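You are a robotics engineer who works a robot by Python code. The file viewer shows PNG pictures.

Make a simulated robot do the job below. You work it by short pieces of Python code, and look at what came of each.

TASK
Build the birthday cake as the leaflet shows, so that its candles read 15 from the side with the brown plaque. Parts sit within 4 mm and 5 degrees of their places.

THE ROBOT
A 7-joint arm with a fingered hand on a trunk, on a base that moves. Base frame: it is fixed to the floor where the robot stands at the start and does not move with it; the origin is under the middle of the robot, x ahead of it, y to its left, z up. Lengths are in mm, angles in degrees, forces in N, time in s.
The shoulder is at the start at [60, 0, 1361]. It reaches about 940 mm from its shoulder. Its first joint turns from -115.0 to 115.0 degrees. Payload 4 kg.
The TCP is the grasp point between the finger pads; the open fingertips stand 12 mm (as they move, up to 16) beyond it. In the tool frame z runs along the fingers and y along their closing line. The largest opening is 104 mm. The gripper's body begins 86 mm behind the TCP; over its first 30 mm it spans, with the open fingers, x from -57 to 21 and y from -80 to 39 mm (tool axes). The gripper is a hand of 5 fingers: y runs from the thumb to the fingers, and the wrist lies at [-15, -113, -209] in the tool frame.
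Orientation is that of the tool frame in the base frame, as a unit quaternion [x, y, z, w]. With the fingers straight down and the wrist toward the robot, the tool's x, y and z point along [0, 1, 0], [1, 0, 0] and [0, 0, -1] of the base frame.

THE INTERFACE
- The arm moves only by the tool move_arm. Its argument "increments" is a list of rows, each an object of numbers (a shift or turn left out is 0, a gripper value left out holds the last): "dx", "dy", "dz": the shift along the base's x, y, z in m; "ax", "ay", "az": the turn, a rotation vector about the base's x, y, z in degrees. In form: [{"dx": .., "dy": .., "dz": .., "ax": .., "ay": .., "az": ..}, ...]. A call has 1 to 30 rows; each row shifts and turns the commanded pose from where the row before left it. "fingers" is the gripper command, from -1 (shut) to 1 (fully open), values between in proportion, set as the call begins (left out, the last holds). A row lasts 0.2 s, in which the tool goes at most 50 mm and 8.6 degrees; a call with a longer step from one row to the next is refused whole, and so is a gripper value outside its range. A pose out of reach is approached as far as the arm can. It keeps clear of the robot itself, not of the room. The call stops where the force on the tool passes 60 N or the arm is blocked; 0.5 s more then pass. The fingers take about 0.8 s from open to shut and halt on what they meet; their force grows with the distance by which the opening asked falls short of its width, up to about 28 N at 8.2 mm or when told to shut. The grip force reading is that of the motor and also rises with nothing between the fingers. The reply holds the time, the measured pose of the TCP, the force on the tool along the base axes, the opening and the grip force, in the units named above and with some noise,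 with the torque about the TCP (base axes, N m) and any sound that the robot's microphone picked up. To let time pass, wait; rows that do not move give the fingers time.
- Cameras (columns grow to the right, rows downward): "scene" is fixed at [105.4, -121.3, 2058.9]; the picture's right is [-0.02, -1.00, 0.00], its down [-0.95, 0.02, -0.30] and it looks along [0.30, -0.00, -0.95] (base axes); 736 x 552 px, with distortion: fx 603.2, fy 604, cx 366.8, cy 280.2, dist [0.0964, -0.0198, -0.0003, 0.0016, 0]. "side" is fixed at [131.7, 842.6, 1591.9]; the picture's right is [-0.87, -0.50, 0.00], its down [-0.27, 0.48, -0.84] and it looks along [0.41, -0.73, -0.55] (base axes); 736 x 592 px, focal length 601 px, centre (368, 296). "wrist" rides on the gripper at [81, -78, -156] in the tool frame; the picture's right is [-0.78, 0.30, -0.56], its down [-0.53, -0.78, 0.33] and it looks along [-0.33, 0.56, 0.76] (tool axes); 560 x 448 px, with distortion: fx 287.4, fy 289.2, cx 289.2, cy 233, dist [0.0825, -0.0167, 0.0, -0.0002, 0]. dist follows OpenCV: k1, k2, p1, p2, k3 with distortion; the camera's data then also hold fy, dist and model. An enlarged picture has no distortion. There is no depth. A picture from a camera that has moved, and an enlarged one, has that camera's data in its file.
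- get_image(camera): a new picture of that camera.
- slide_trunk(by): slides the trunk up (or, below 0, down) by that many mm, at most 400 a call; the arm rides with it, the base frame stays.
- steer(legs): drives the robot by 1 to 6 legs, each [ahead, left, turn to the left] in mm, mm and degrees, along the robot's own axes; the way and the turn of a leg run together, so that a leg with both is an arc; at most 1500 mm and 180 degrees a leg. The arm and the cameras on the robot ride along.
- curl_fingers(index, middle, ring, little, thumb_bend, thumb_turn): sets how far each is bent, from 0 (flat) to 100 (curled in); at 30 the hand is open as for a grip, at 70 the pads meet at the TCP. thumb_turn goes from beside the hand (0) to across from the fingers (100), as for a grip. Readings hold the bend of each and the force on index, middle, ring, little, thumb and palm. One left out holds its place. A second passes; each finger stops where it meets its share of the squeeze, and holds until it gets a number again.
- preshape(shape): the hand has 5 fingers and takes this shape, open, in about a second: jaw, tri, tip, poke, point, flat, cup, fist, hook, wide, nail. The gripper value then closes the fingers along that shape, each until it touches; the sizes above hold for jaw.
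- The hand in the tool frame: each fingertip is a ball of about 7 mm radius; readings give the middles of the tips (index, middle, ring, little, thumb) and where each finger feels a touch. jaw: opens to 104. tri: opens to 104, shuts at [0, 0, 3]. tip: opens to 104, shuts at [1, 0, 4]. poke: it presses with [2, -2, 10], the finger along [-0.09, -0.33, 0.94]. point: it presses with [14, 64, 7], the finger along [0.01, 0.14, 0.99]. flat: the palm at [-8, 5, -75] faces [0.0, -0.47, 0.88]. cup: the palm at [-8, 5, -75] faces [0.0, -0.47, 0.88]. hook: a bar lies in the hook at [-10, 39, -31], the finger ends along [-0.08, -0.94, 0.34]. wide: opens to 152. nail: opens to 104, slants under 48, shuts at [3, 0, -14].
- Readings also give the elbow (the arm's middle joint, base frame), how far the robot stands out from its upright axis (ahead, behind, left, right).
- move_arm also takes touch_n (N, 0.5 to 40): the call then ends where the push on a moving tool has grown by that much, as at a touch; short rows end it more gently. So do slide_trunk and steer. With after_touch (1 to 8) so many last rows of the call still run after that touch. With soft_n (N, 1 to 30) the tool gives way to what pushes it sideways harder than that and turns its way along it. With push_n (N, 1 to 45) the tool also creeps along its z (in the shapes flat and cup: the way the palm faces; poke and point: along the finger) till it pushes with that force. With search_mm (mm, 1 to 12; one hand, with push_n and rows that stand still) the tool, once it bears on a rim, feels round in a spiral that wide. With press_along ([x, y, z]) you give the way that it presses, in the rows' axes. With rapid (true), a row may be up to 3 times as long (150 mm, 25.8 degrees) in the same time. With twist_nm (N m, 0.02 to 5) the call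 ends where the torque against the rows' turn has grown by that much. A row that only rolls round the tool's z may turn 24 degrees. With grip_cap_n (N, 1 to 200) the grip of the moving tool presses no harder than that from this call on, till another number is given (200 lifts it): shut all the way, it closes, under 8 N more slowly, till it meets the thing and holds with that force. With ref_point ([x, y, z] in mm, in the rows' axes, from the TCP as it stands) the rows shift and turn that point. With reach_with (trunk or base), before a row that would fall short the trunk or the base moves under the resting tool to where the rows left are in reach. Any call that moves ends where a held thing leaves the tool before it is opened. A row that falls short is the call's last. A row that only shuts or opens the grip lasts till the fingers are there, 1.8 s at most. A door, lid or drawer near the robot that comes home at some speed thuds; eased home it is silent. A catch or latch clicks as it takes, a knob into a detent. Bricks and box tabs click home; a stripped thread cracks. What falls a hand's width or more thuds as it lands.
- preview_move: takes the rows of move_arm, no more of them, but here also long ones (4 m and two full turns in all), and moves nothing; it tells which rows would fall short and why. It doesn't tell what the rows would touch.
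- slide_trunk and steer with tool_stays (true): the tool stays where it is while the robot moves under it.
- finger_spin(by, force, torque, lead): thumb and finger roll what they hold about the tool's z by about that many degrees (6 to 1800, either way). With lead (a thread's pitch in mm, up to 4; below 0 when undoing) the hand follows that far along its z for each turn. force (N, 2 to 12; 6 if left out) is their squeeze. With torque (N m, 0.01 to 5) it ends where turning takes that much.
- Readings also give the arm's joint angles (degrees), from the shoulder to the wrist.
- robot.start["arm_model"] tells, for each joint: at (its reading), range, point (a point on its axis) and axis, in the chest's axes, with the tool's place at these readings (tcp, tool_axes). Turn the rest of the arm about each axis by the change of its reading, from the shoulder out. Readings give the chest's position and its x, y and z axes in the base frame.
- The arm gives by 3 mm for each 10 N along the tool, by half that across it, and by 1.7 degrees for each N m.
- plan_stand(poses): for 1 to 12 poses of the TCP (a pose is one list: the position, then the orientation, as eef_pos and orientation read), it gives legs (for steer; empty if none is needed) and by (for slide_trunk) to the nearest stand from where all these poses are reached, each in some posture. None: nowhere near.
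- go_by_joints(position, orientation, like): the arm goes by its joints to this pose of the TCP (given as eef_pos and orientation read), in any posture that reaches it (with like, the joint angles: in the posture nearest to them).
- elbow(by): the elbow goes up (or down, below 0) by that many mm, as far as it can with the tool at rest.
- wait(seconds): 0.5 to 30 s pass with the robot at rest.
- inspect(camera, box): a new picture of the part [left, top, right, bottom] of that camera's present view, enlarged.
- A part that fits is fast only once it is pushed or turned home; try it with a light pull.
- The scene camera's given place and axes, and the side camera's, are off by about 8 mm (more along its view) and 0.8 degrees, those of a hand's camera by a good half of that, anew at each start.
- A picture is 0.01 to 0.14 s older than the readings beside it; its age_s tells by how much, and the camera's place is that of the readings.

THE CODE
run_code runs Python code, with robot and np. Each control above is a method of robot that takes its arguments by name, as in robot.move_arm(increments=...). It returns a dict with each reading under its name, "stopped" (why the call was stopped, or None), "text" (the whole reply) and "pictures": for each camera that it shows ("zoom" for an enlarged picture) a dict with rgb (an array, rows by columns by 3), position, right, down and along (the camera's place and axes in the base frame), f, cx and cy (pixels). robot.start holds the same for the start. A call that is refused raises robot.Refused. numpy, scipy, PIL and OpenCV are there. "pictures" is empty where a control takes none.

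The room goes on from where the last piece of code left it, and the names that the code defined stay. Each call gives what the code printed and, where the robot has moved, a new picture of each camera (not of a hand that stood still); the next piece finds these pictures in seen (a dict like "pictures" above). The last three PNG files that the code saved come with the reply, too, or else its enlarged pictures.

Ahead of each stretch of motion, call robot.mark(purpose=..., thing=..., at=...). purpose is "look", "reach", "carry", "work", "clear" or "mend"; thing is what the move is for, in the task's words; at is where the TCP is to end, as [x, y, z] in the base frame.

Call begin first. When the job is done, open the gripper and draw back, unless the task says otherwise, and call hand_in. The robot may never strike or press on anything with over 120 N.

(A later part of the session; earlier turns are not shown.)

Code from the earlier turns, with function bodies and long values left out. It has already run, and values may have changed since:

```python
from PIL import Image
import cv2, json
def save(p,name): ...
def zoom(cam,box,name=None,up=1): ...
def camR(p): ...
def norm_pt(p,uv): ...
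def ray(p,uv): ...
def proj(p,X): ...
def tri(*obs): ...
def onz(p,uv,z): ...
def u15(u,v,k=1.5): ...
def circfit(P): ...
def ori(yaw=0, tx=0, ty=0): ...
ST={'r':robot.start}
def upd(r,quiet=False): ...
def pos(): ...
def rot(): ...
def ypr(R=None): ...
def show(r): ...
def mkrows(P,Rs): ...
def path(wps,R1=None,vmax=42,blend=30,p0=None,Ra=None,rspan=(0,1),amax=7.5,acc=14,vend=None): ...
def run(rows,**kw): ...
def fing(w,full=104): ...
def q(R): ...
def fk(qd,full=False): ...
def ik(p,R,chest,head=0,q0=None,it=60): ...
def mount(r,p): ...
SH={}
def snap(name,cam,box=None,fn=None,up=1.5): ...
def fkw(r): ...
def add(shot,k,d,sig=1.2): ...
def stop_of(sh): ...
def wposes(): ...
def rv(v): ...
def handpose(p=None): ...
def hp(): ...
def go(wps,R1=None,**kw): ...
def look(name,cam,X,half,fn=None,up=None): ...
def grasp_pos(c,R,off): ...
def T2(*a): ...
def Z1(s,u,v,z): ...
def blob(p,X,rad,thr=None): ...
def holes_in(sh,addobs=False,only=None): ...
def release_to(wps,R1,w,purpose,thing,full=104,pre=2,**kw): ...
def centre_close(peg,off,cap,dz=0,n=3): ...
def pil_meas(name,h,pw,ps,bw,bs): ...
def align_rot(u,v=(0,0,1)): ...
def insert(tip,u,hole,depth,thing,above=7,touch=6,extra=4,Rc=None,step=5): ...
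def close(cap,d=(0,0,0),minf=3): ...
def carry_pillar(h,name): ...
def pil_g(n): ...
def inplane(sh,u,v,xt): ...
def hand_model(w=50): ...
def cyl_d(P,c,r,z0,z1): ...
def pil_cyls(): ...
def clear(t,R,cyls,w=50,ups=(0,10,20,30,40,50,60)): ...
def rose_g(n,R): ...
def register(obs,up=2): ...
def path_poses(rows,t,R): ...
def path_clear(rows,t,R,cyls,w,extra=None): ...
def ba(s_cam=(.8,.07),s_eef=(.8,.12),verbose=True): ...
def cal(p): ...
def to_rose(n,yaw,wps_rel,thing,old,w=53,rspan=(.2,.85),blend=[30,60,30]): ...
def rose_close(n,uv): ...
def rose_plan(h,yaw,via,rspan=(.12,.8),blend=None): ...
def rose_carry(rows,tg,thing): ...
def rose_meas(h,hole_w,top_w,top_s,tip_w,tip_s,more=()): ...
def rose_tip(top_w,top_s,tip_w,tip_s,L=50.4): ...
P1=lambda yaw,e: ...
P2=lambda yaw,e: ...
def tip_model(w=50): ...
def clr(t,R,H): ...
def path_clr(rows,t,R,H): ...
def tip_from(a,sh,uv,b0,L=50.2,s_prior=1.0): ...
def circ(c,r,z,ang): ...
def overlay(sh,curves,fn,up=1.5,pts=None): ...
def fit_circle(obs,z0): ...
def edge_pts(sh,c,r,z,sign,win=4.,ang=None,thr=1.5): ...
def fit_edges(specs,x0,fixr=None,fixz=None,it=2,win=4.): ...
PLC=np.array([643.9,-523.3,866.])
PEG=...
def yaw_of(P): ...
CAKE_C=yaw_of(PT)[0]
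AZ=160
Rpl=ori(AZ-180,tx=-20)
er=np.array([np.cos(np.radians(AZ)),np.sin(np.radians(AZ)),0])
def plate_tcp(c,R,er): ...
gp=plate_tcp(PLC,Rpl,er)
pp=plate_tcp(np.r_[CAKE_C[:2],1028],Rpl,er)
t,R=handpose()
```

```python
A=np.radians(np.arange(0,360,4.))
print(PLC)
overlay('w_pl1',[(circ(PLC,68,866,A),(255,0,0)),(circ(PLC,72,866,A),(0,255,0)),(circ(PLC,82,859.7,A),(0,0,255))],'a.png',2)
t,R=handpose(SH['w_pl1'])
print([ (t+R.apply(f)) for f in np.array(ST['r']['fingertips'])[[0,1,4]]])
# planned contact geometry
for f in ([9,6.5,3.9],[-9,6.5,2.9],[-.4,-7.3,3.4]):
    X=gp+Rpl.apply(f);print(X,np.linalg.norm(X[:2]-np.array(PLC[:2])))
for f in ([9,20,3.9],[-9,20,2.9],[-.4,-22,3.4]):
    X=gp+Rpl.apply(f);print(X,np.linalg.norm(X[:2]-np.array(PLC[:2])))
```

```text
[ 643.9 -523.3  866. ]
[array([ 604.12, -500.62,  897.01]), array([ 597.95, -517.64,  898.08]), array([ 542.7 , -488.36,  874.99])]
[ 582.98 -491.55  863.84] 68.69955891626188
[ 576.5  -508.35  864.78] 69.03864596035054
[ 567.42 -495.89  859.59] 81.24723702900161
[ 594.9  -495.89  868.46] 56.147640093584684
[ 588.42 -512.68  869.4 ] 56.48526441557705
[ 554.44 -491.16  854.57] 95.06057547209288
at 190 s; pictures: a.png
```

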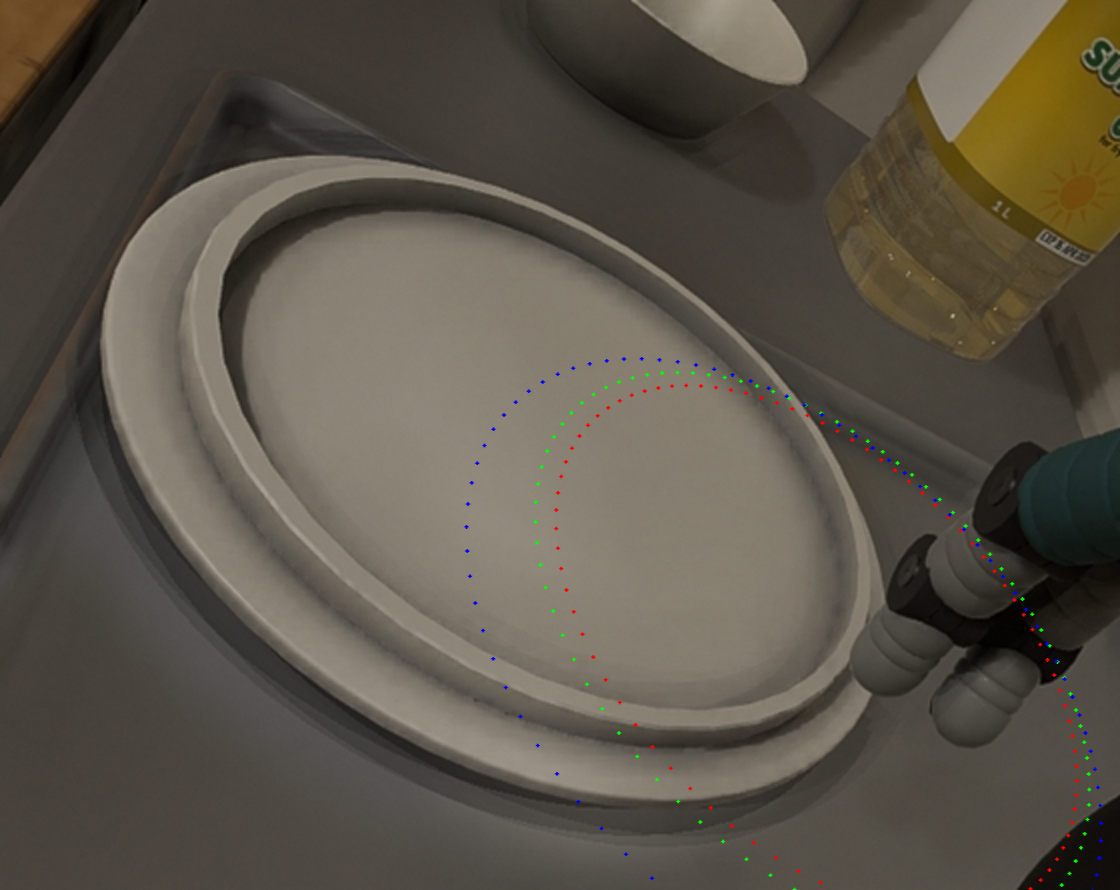

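```python
print([(k,SH[k]['cam'],SH[k]['state']['time'] if SH[k].get('state') else None) for k in SH][-60:])
snap('z_now','scene');snap('s_now','side')
p0=robot.start['pictures']['scene']['rgb'];p1=SH['z_now']['rgb']
q0=robot.start['pictures']['side']['rgb'];q1=SH['s_now']['rgb']
im=np.hstack([cv2.resize(a[20:360,450:660],None,fx=2.6,fy=2.6,interpolation=cv2.INTER_CUBIC) for a in (p0,p1)]);Image.fromarray(im).save('a.png')
im=np.vstack([cv2.resize(a[170:310,330:610],None,fx=3.5,fy=3.5,interpolation=cv2.INTER_CUBIC) for a in (q0,q1)]);Image.fromarray(im).save('b.png')
print(proj(cal(SH['z_now']),PLC),proj(cal(SH['s_now']),PLC))
```

```text
[('w19', 'wrist', 85.4), ('s19', 'side', 85.4), ('w20a', 'wrist', 86.3), ('w20', 'wrist', 88.7), ('w21', 'wrist', 90.0), ('s21', 'side', 90.0), ('w22', 'wrist', 93.8), ('s22', 'side', 93.8), ('z22', 'scene', 93.8), ('w22_b', 'wrist', 93.8), ('w23', 'wrist', 97.0), ('s23', 'side', 97.0), ('wg', 'wrist', 169.0), ('sg', 'side', 120.1), ('wh', 'wrist', 179.5), ('sh', 'side', 181.6), ('s25', 'side', 113.7), ('zh', 'scene', 177.1), ('wL_top', 'wrist', 126.8), ('wL_far', 'wrist', 126.8), ('s26', 'side', 130.2), ('z26', 'scene', 130.2), ('s27', 'side', 130.2), ('w27', 'wrist', 130.2), ('z27', 'scene', 130.2), ('s28', 'side', 135.4), ('z28', 'scene', 135.4), ('s28h', 'side', 135.4), ('s28bag', 'side', 135.4), ('z28bag', 'scene', 135.4), ('w28bag', 'wrist', 135.4), ('w29', 'wrist', 139.8), ('s29', 'side', 139.8), ('z29', 'scene', 139.8), ('w30', 'wrist', 141.4), ('s30', 'side', 141.4), ('z30', 'scene', 141.4), ('z31', 'scene', 143.2), ('w31', 'wrist', 145.1), ('z31b', 'scene', 145.1), ('w32', 'wrist', 153.5), ('s32', 'side', 153.5), ('z32', 'scene', 153.5), ('s33', 'side', 155.2), ('z33', 'scene', 155.2), ('s33w', 'side', 155.2), ('s34', 'side',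 156.7), ('z34', 'scene', 156.7), ('s35', 'side', 158.4), ('z35', 'scene', 158.4), ('s36', 'side', 161.0), ('z37', 'scene', 169.0), ('s37', 'side', 169.0), ('zP', 'scene', 181.6), ('sP', 'side', 181.6), ('sPf', 'side', 181.6), ('w_pl0', 'wrist', 189.5), ('s_pl0', 'side', 189.5), ('z_pl0', 'scene', 189.5), ('w_pl1', 'wrist', 189.5)]
[553.4  201.73] [455.7  227.09]
at 190 s; pictures: a.png, b.png
```

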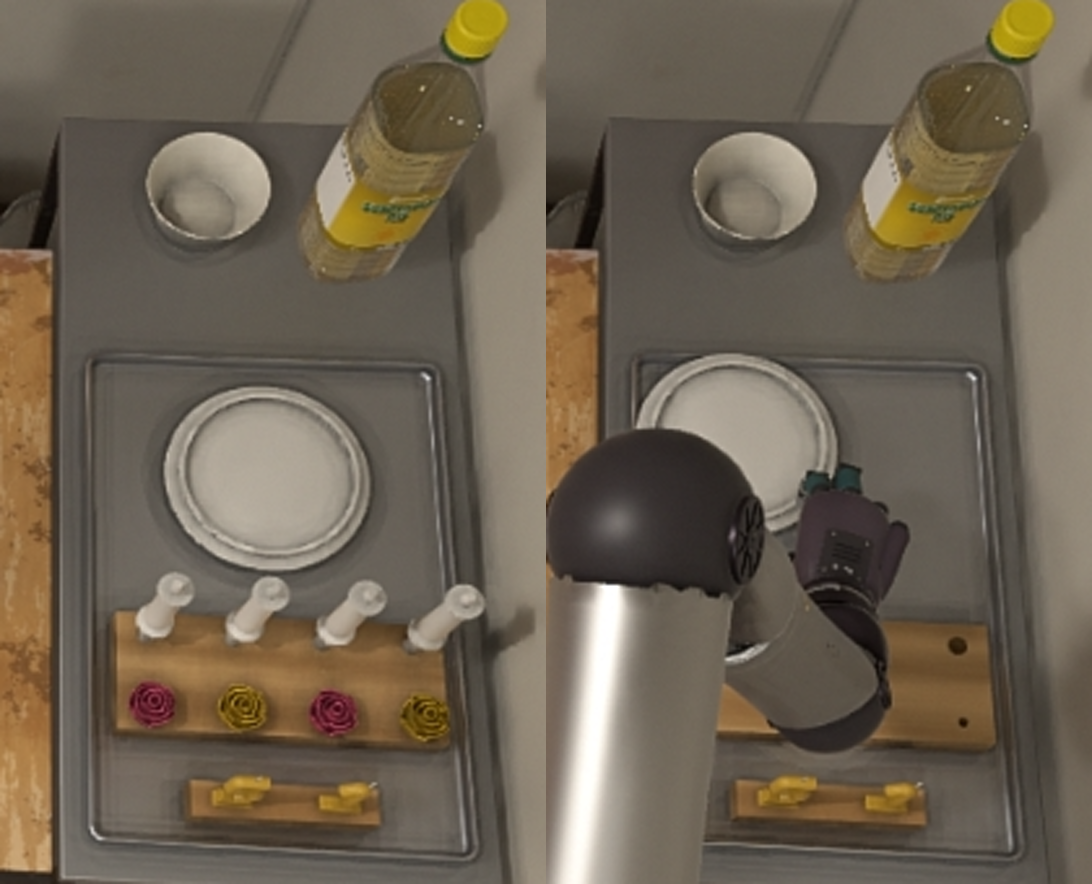

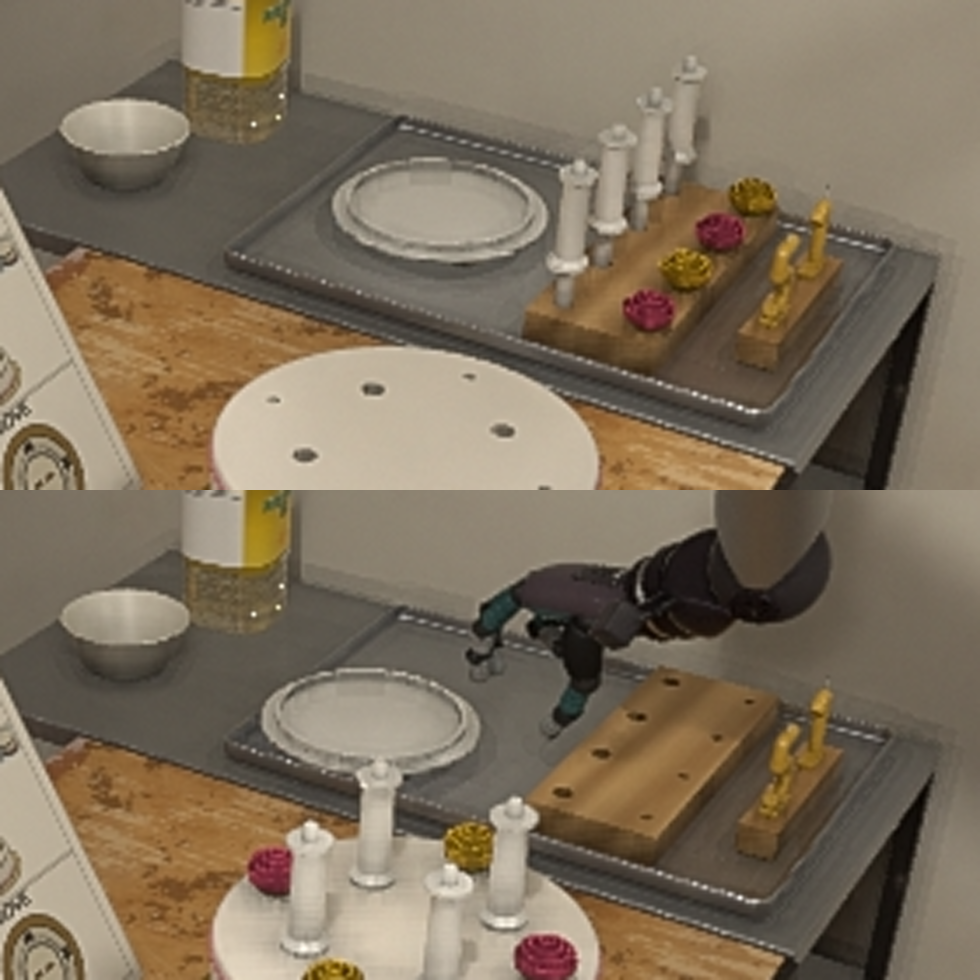

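```python
print(ST['r']['text'])
for k,fn in (('sP','a.png'),('zP','b.png')):
    overlay(k,[(circ(PLC,68,866,A),(255,0,0)),(circ(PLC,72,866,A),(0,255,0)),(circ(PLC,82,859.7,A),(0,0,255))],fn,1.5)
look('sP2','side',(675,-462,860),115,'c.png')
```

```text
time: 189.5
eef_pos: [572.7, -499.2, 889.9]
orientation: [0.807, 0.565, 0.1, 0.143]
ft_force: [-0.1, -0.3, 0.1]
ft_torque: [0.0, -0.01, 0.01]
gripper_width: 51.4
gripper_force: 0.0
shape: tri
bend: [51.0, 51.0, 95.0, 96.0, 50.0, 100.0]
finger forces: [0.1, 0.1, 0.0, 0.0, 0.0, 0.0]
fingertips: [[9.1, 31.6, 3.9], [-9.0, 32.0, 2.9], [-24.6, -6.4, -55.5], [-36.4, -9.0, -62.5], [-0.4, -34.1, 3.4]]
joint angles: [8.3, 71.6, -29.5, 100.3, -17.8, -50.5, 36.1]
elbow: [389.1, -279.5, 1352.2]
joints allow a turn about the tool's z of: [210.0, -290.0]
trunk travel left (down, up): [-823.0, 167.0]
robot x, y, heading: [-0.8, -227.4, -0.4]
stands out: [622.0, 276.0, 276.0, 323.0]
chest position: [1.7, -229.9, 1242.6]
chest axes: [[1.0, -0.0023, -0.0018], [0.0023, 1.0, 0.0001], [0.0018, -0.0001, 1.0]]
at 190 s; pictures: a.png, b.png, c.png
```

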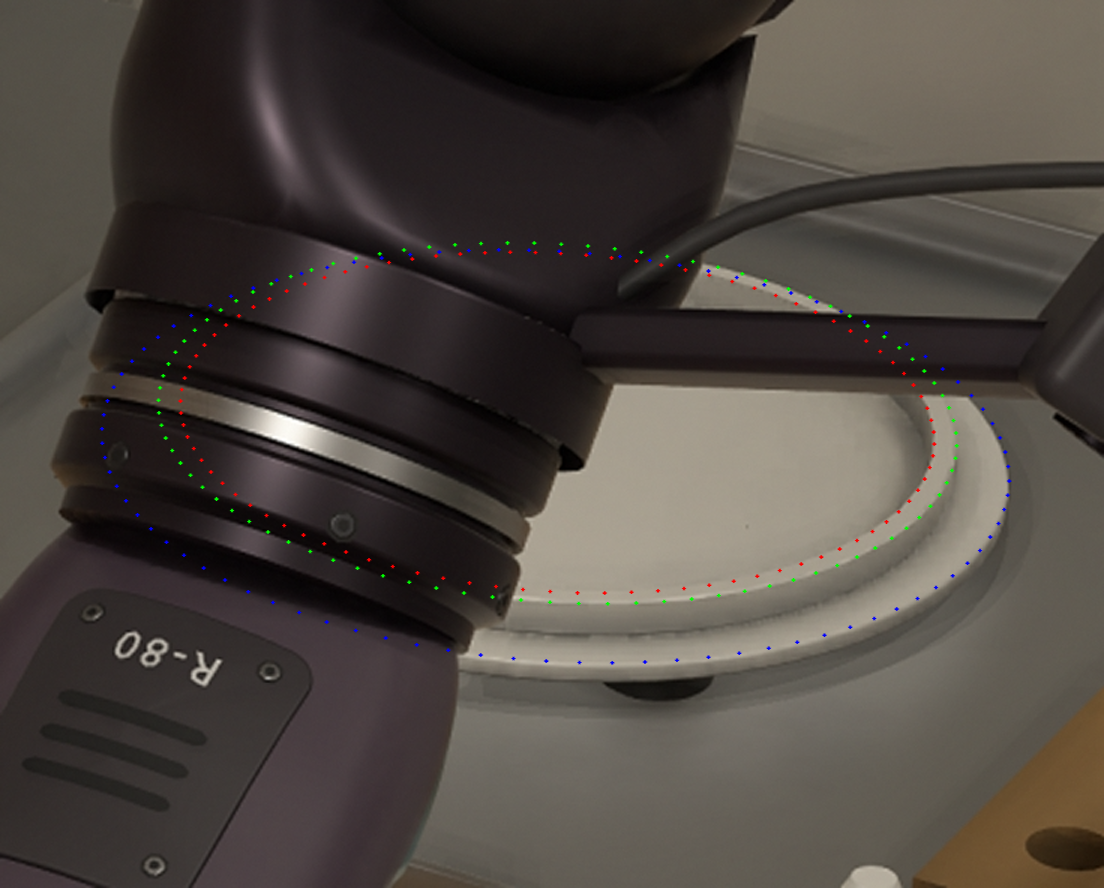

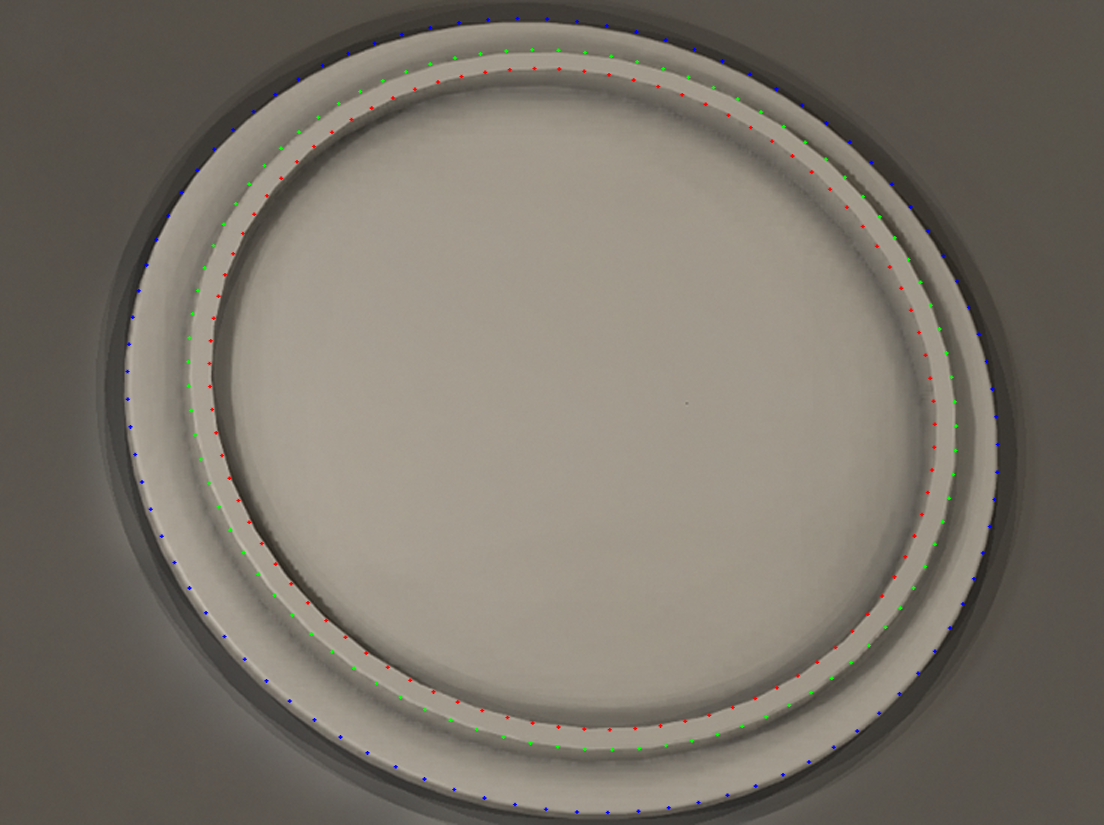

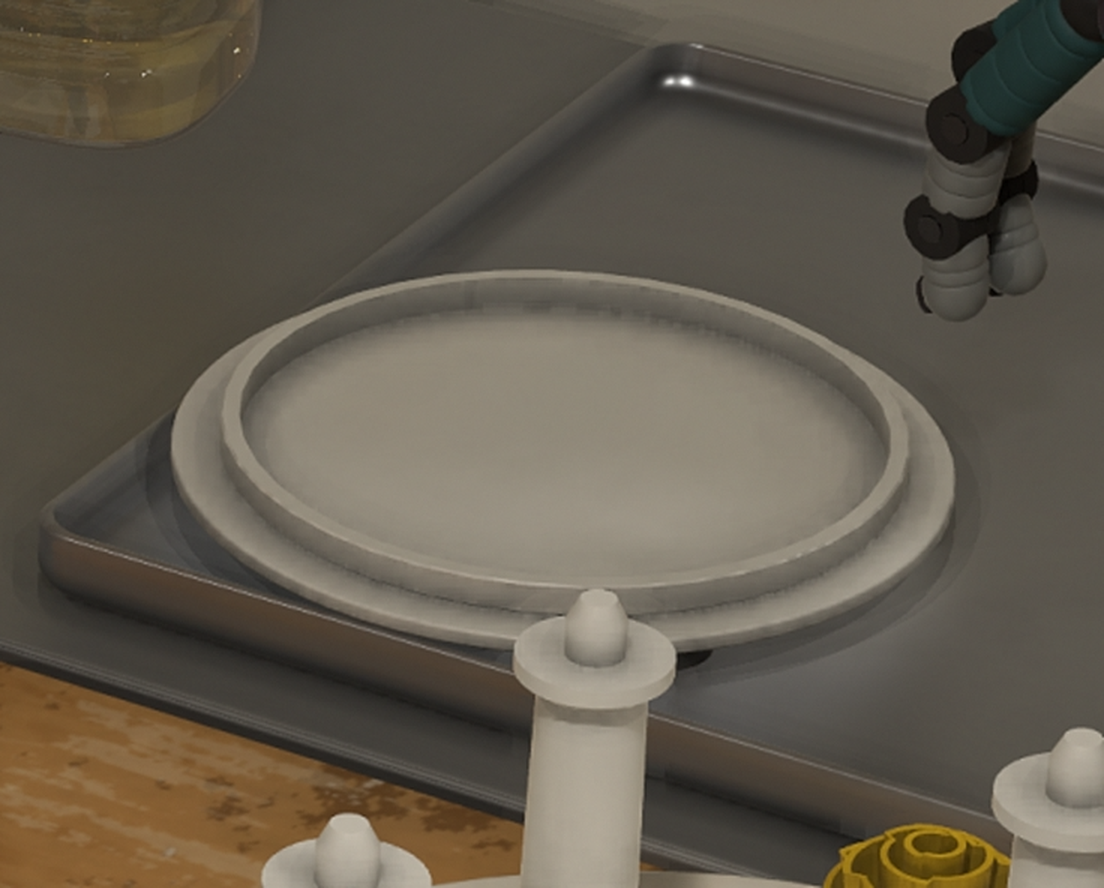

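```python
look('zP2','scene',(672,-462,860),115,'b.png')
x,e=fit_circle([('sP2',[(223,420),(300,315),(540,270),(800,332),(908,440),(600,588),(350,545)])],866)
print(x,e)
c0=x[:2]
x1=fit_edges([('sP2',1,np.arange(200,340,4.)),('zP2',1,np.arange(-100,100,4.))],[c0[0],c0[1],72,866],fixz=866,fixr=72,it=3,win=6);print(x1)
x2=fit_edges([('sP2',-1,np.arange(180,360,4.)),('zP2',-1,np.arange(-100,100,4.))],[x1[0][0],x1[0][1],68,866],it=3);print(x2)
PLC2=np.r_[x2[0][:2],866]
for k,fn,u in (('sP2','a.png',1.5),('zP2','b.png',1.5),('w_pl1','c.png',2)):
    overlay(k,[(circ(PLC2,68,866,A),(255,0,0)),(circ(PLC2,72,866,A),(0,255,0)),(circ(PLC2,82,859.7,A),(0,0,255))],fn,u)
```

```text
[ 128.31  845.27    0.   1599.49] 0.0
Traceback (most recent call last):
  File "code81", line 5, in <module>
    x1=fit_edges([('sP2',1,np.arange(200,340,4.)),('zP2',1,np.arange(-100,100,4.))],[c0[0],c0[1],72,866],fixz=866,fixr=72,it=3,win=6);print(x1)
  File "code73", line 21, in fit_edges
    s=least_squares(f,x,loss='soft_l1',f_scale=.3);x=s.x
  File "code73", line 19, in f
    P=O+D*((x[3]-O[:,2])/D[:,2])[:,None];e=np.linalg.norm(P[:,:2]-x[:2],axis=1)-x[2]
                 ~^^^^^
IndexError: too many indices for array: array is 1-dimensional, but 2 were indexed
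at 190 s; pictures: b.png
```

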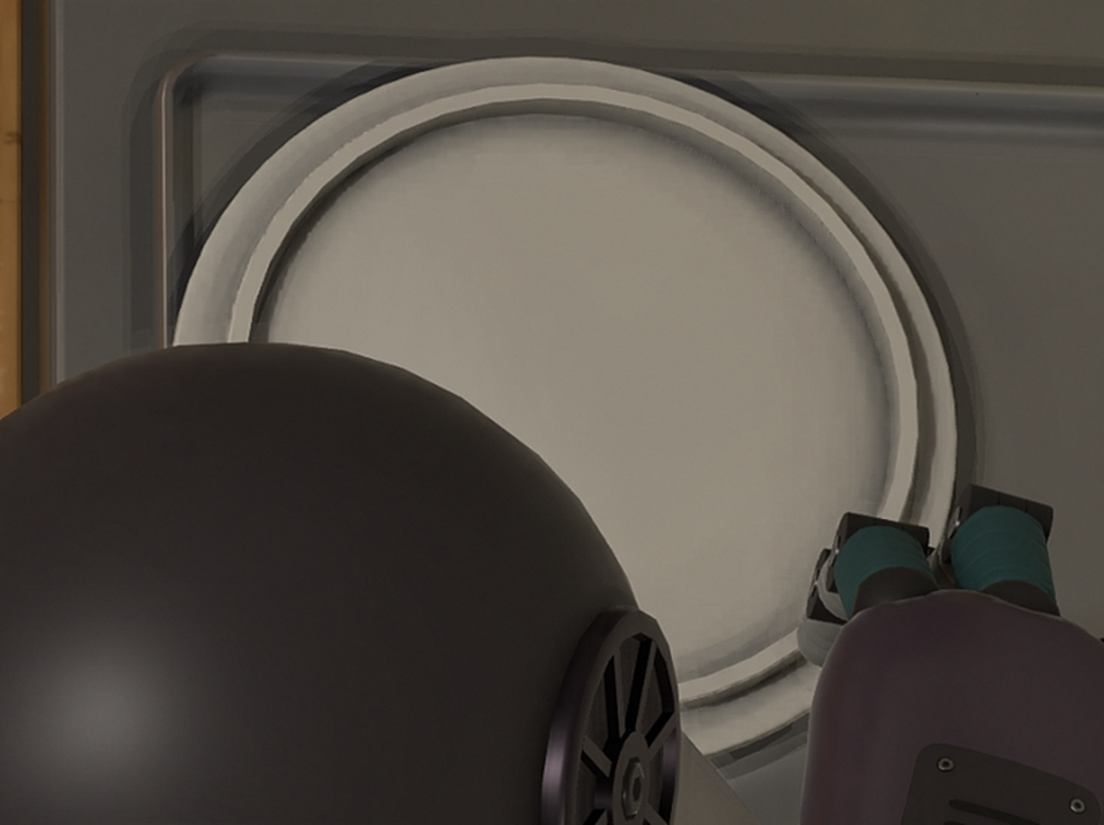

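```python
x,e=fit_circle([('sP2',[(223,420),(300,315),(540,270),(800,332),(908,440),(600,588),(350,545)]),('zP2',[(230,330),(540,84),(800,176),(917,420),(700,698)])],866)
print(x,e)
c0=x[:2]
x2=fit_edges([('sP2',-1,np.arange(200,350,4.)),('zP2',-1,np.arange(-100,70,4.))],[c0[0],c0[1],68,866],it=3);print(x2)
x3=fit_edges([('sP2',1,np.arange(30,220,4.)),('zP2',1,np.arange(-100,70,4.))],[c0[0],c0[1],72,866],it=3);print(x3)
PLC2=np.r_[x2[0][:2],866]
for k,fn,u in (('sP2','a.png',1.5),('zP2','b.png',1.5),('w_pl1','c.png',2)):
    overlay(k,[(circ(PLC2,68,866,A),(255,0,0)),(circ(PLC2,72,866,A),(0,255,0)),(circ(PLC2,82,859.7,A),(0,0,255))],fn,u)
```

```text
[ 675.36 -463.73   71.46  866.12] 2.24
(array([ 675.19, -463.59,   67.68,  866.76]), 81, np.float64(0.09))
(array([ 674.13, -463.17,   71.92,  867.09]), 85, np.float64(0.13))
at 190 s; pictures: a.png, b.png, c.png
```

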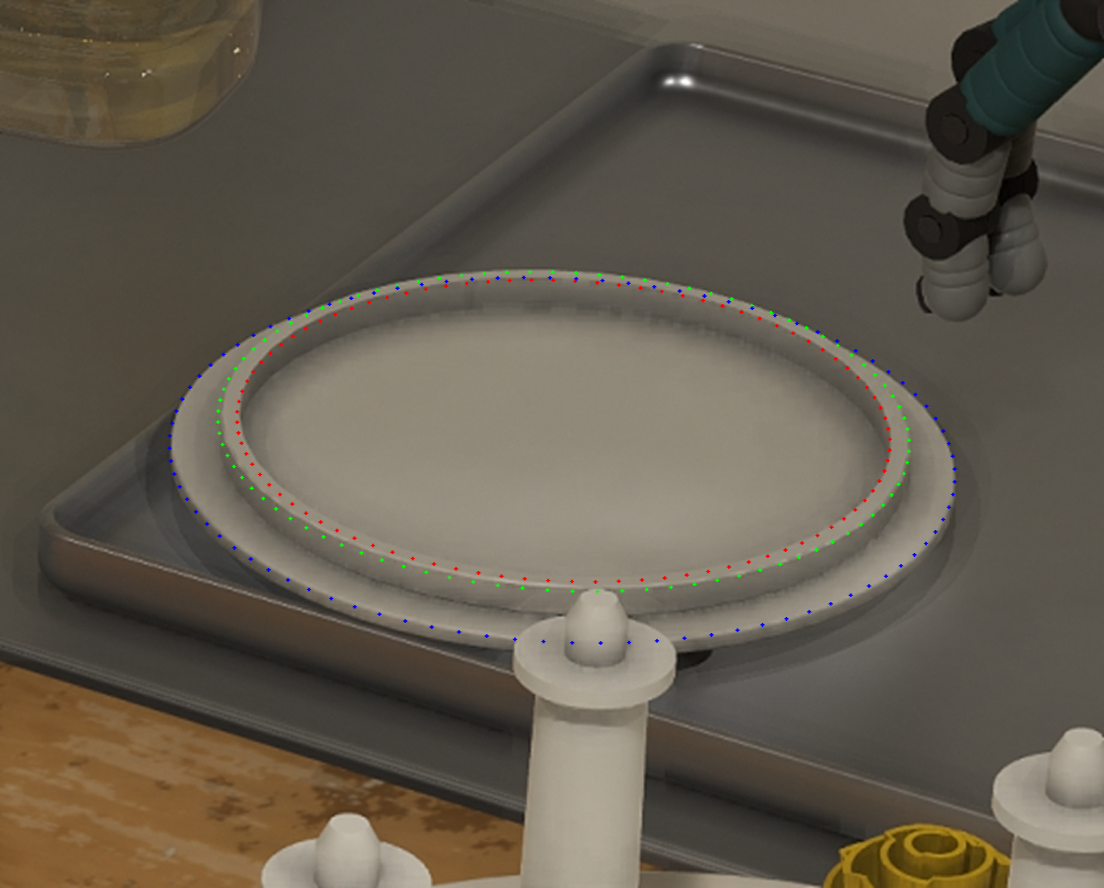

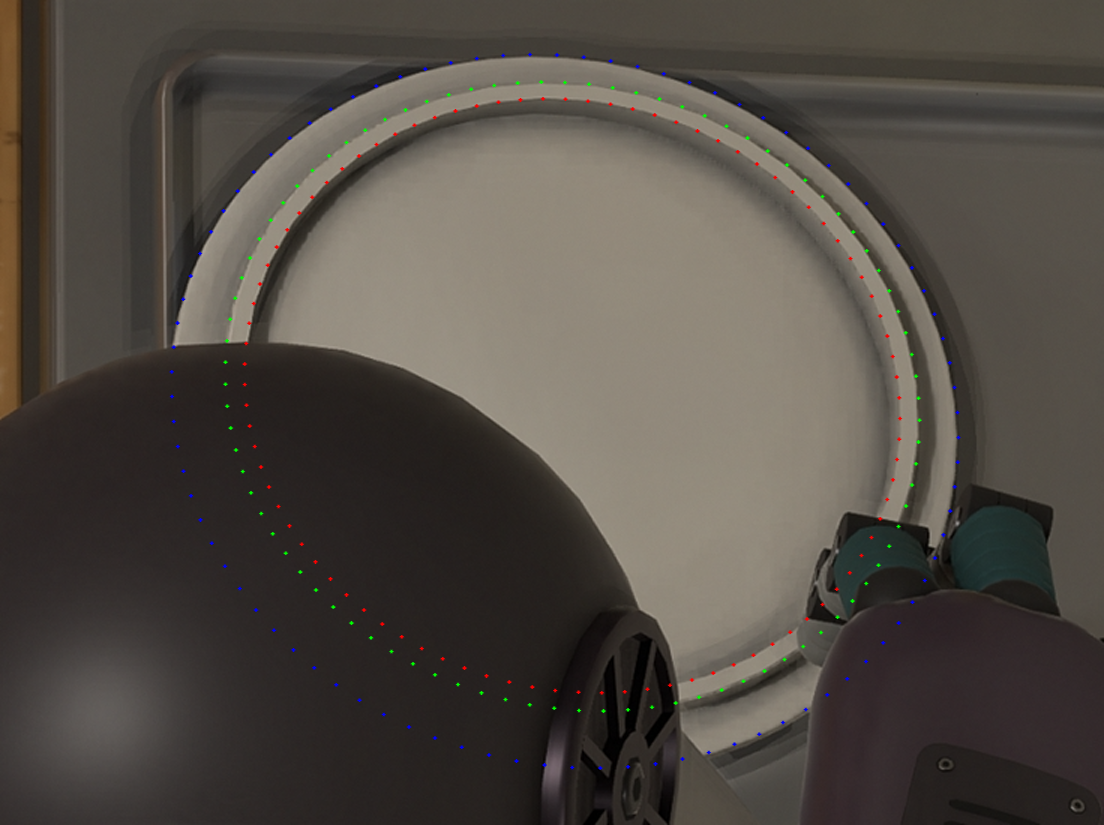

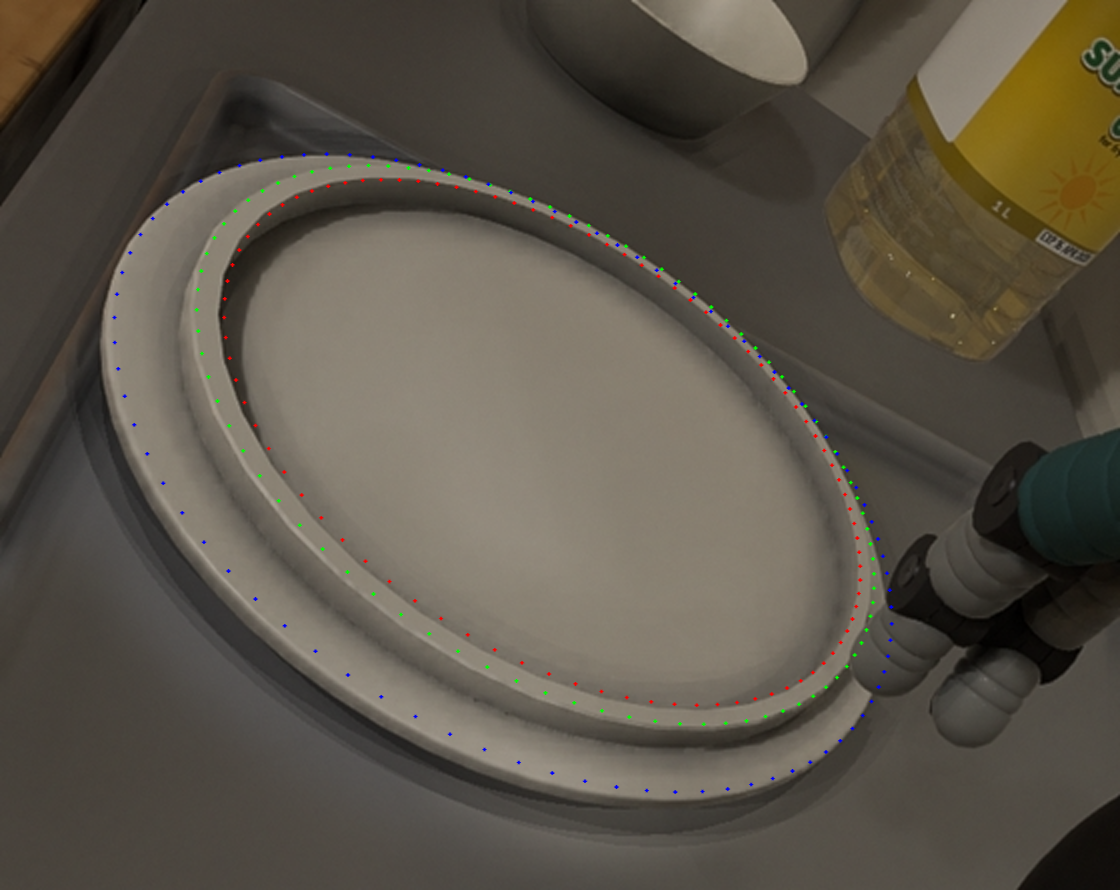

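```python
PLC2=np.array([674.8,-463.5,866.])
def feet(c,az,z,r=12): return np.vstack([circ(np.array(c[:2])+59.4*np.array([np.cos(np.radians(a)),np.sin(np.radians(a))]),r,z,np.radians(np.arange(0,360,15.))) for a in az+np.arange(4)*90])
look('sP2f','side',PLC2+[-40,44,-20],25,'a.png')
overlay('sP2f',[(feet(PLC2,132.3,844),(255,0,0)),(circ(PLC2,82,855.7,np.radians(np.arange(0,360,1.))),(0,255,0))],'a.png',1.5)
overlay('sPf',[(feet(PLC,132.3,844),(255,0,0)),(circ(PLC,82,855.7,np.radians(np.arange(0,360,1.))),(0,255,0))],'b.png',1.5)
```

```text
at 190 s; pictures: a.png, b.png
```

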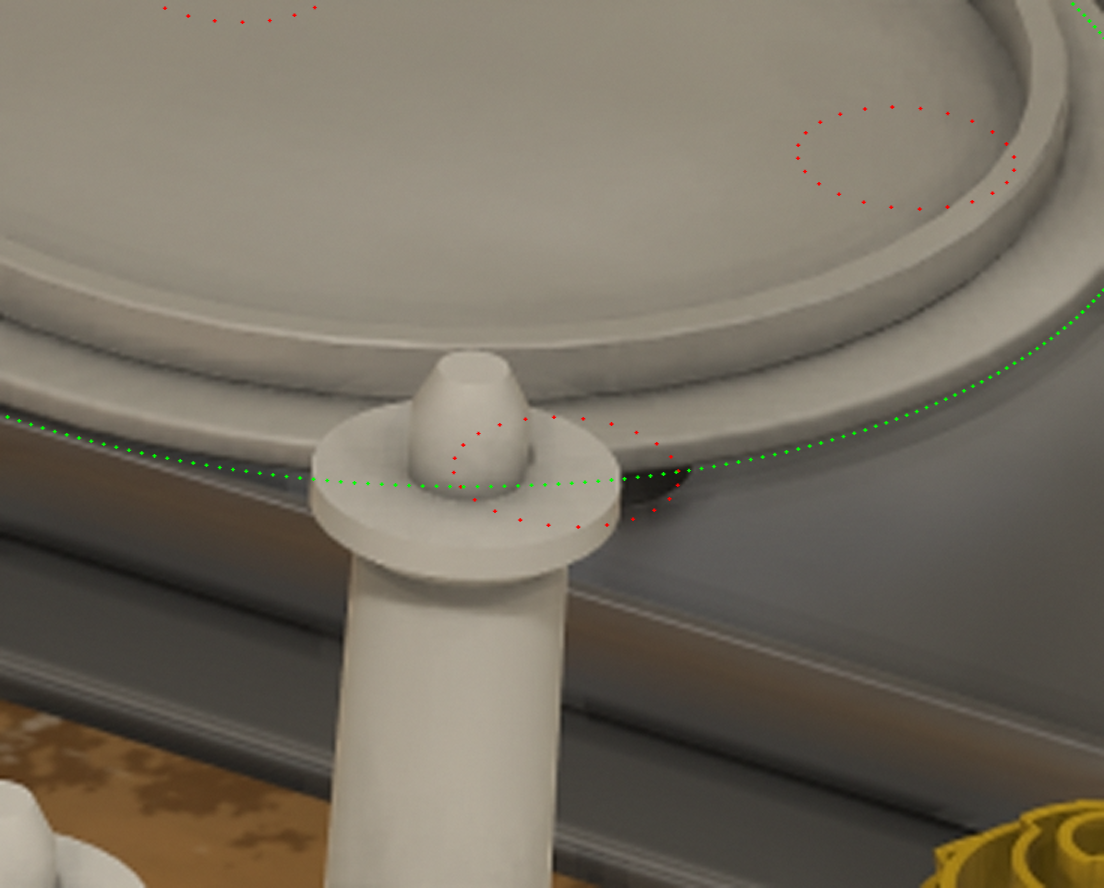

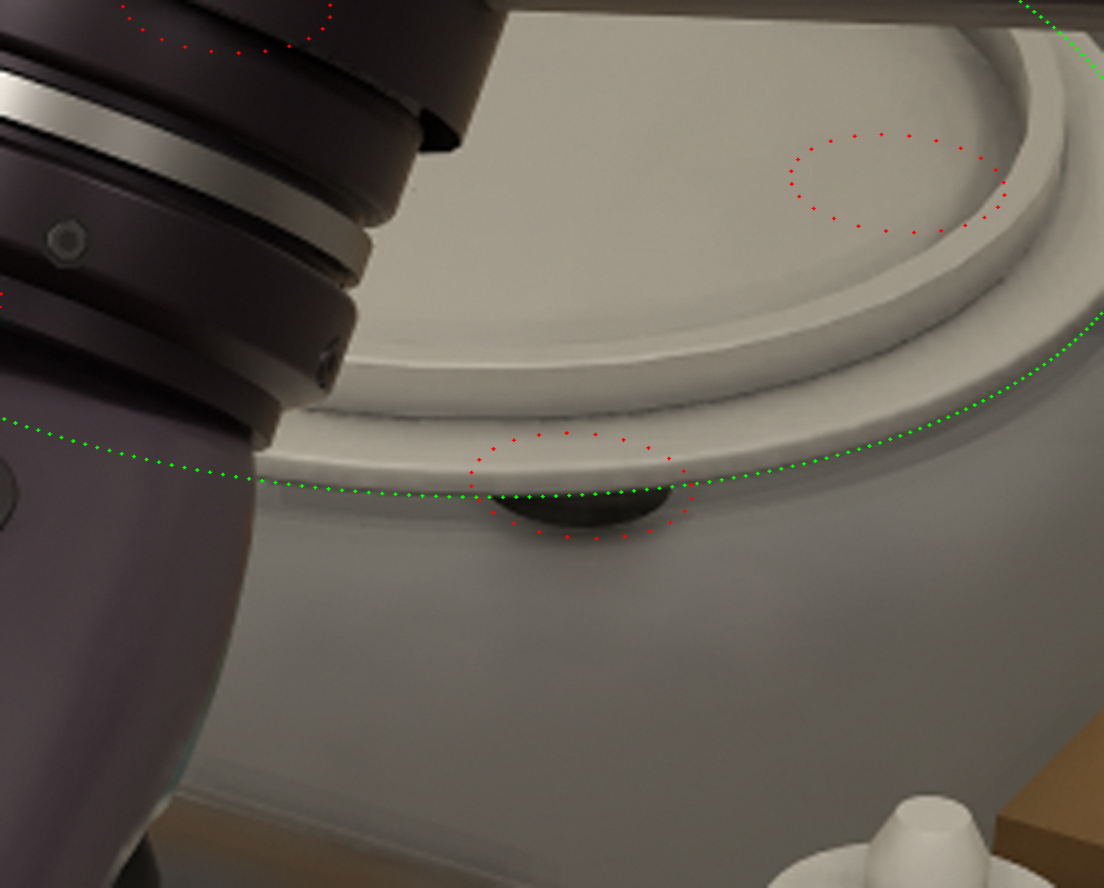

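```python
def ring_res(sh,c,r,z,sg,ang,win=3):
    pts=edge_pts(sh,c,r,z,sg,win=win,ang=ang);p=cal(SH[sh])
    R_=[ray(p,q_) for q_ in pts];O=np.array([a for a,b in R_]);D=np.array([b for a,b in R_])
    P=O+D*((z-O[:,2])/D[:,2])[:,None];d=P[:,:2]-np.array(c[:2])
    return np.arctan2(d[:,1],d[:,0]),np.linalg.norm(d,axis=1)-r
def phase(a,e,N):
    B=np.stack([np.ones_like(a),np.cos(a),np.sin(a),np.cos(2*a),np.sin(2*a),np.cos(N*a),np.sin(N*a)],1)
    w=np.ones_like(a)
    for _ in range(6):
        c=np.linalg.lstsq(B*w[:,None],e*w,rcond=None)[0];rr=e-B@c;w=1/np.sqrt(1+(rr/.15)**2)
    return np.hypot(c[5],c[6]).round(3),(np.degrees(np.arctan2(c[6],c[5]))/N%(360/N)).round(2),c[:3].round(2),np.median(np.abs(rr)).round(3)
a,e=ring_res('zP',PLC,68,866,-1,np.arange(0,360,.5))
print([(N,phase(a,e,N)[0]) for N in range(12,66,2)])
```

```text
[(12, np.float64(0.007)), (14, np.float64(0.006)), (16, np.float64(0.006)), (18, np.float64(0.005)), (20, np.float64(0.01)), (22, np.float64(0.007)), (24, np.float64(0.007)), (26, np.float64(0.001)), (28, np.float64(0.004)), (30, np.float64(0.002)), (32, np.float64(0.005)), (34, np.float64(0.001)), (36, np.float64(0.0)), (38, np.float64(0.004)), (40, np.float64(0.086)), (42, np.float64(0.002)), (44, np.float64(0.004)), (46, np.float64(0.003)), (48, np.float64(0.003)), (50, np.float64(0.003)), (52, np.float64(0.001)), (54, np.float64(0.001)), (56, np.float64(0.004)), (58, np.float64(0.001)), (60, np.float64(0.004)), (62, np.float64(0.003)), (64, np.float64(0.003))]
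at 190 s; pictures: none, as the robot has not moved
```

```python
print('old scene',phase(*ring_res('zP',PLC,68,866,-1,np.arange(0,360,.5)),40))
print('old scene outer',phase(*ring_res('zP',PLC,72,866,1,np.arange(0,360,.5)),40))
print('new scene',phase(*ring_res('zP2',PLC2,68,866,-1,np.arange(-100,70,.5)),40))
print('new scene outer',phase(*ring_res('zP2',PLC2,72,866,1,np.arange(-100,70,.5)),40))
print('new side',phase(*ring_res('sP2',PLC2,68,866,-1,np.arange(200,400,.5)),40))
print('new wrist',phase(*ring_res('w_pl1',PLC2,68,866,-1,np.arange(-90,130,.5),win=5),40))
print(PEG)
```

```text
old scene (np.float64(0.086), np.float64(5.46), array([-0.13,  0.08, -0.38]), np.float64(0.028))
old scene outer (np.float64(0.083), np.float64(5.44), array([-0.2 , -0.25, -0.13]), np.float64(0.048))
new scene (np.float64(0.081), np.float64(0.14), array([-0.08,  0.38, -0.28]), np.float64(0.026))
new scene outer (np.float64(0.084), np.float64(0.23), array([-0.36,  0.39,  0.  ]), np.float64(0.035))
new side (np.float64(0.049), np.float64(8.95), array([-0.31,  0.72, -1.75]), np.float64(0.064))
new wrist (np.float64(0.082), np.float64(0.52), array([ 0.28, -0.2 ,  0.66]), np.float64(0.041))
{'FL': array([ 537.34,  -60.54, 1016.33]), 'FR': array([ 533.62, -144.08, 1016.4 ]), 'NL': array([ 454.46,  -56.57, 1015.96]), 'NR': array([ 449.95, -139.83, 1016.45])}
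at 190 s; pictures: none, as the robot has not moved
```

```python
gp=plate_tcp(PLC2,Rpl,er);print(gp)
robot.mark(purpose='reach',thing='plate',at=list(map(float,gp)))
r=go([gp+[0,0,28],gp+[0,0,3.5]],Rpl,blend=[20],vend=5,vmax=25,fingers=fing(28))
t,R=hp();print(r['fingertips'])
snap('w_pl2','wrist',[130,110,410,334],'a.png',2)
look('s_pl2','side',gp+[30,0,0],90,'b.png')
for k,fn,u in (('s_pl2','b.png',1.5),('w_pl2','a.png',2)):
    overlay(k,[(circ(PLC2,68,866,A),(255,0,0)),(circ(PLC2,72,866,A),(0,255,0)),(circ(PLC2,82,859.7,A),(0,0,255))],fn,u)
for f in np.array(r['fingertips'])[[0,1,4]]:
    X=t+R.apply(f);print(X,np.linalg.norm(X[:2]-PLC2[:2]))
```

```text
[ 603.81 -437.66  865.29]
t 191.3 pos [604.8, -436.4, 869.3] rpy [ -0.01 -20.09 -20.  ] F [0.3, -0.3, 0.2] T [-0.02, 0.02, 0.01] w 26.7 gf 0.0 ff [0.1, 0.1, 0.0, 0.0, 0.0, 0.0] STOP None
    ["joints allow a turn about the tool's z of: [50.0, -300.0]"]
   hand by camera [ 603.45 -436.51  869.49] [  0.02 -20.07 -20.03] minus eef [-1.35 -0.11  0.19]
[[8.3, 21.0, 4.6], [-8.7, 20.7, 4.2], [-24.6, -7.2, -54.8], [-35.9, -8.3, -61.3], [0.7, -22.6, 2.9]]
[ 626.31 -436.01  872.38] 55.74304484356184
[ 620.09 -451.84  872.65] 55.935511536426205
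[ 584.68 -428.93  859.01] 96.52268787020195
at 191 s; pictures: scene, wrist, side, b.png, a.png
```

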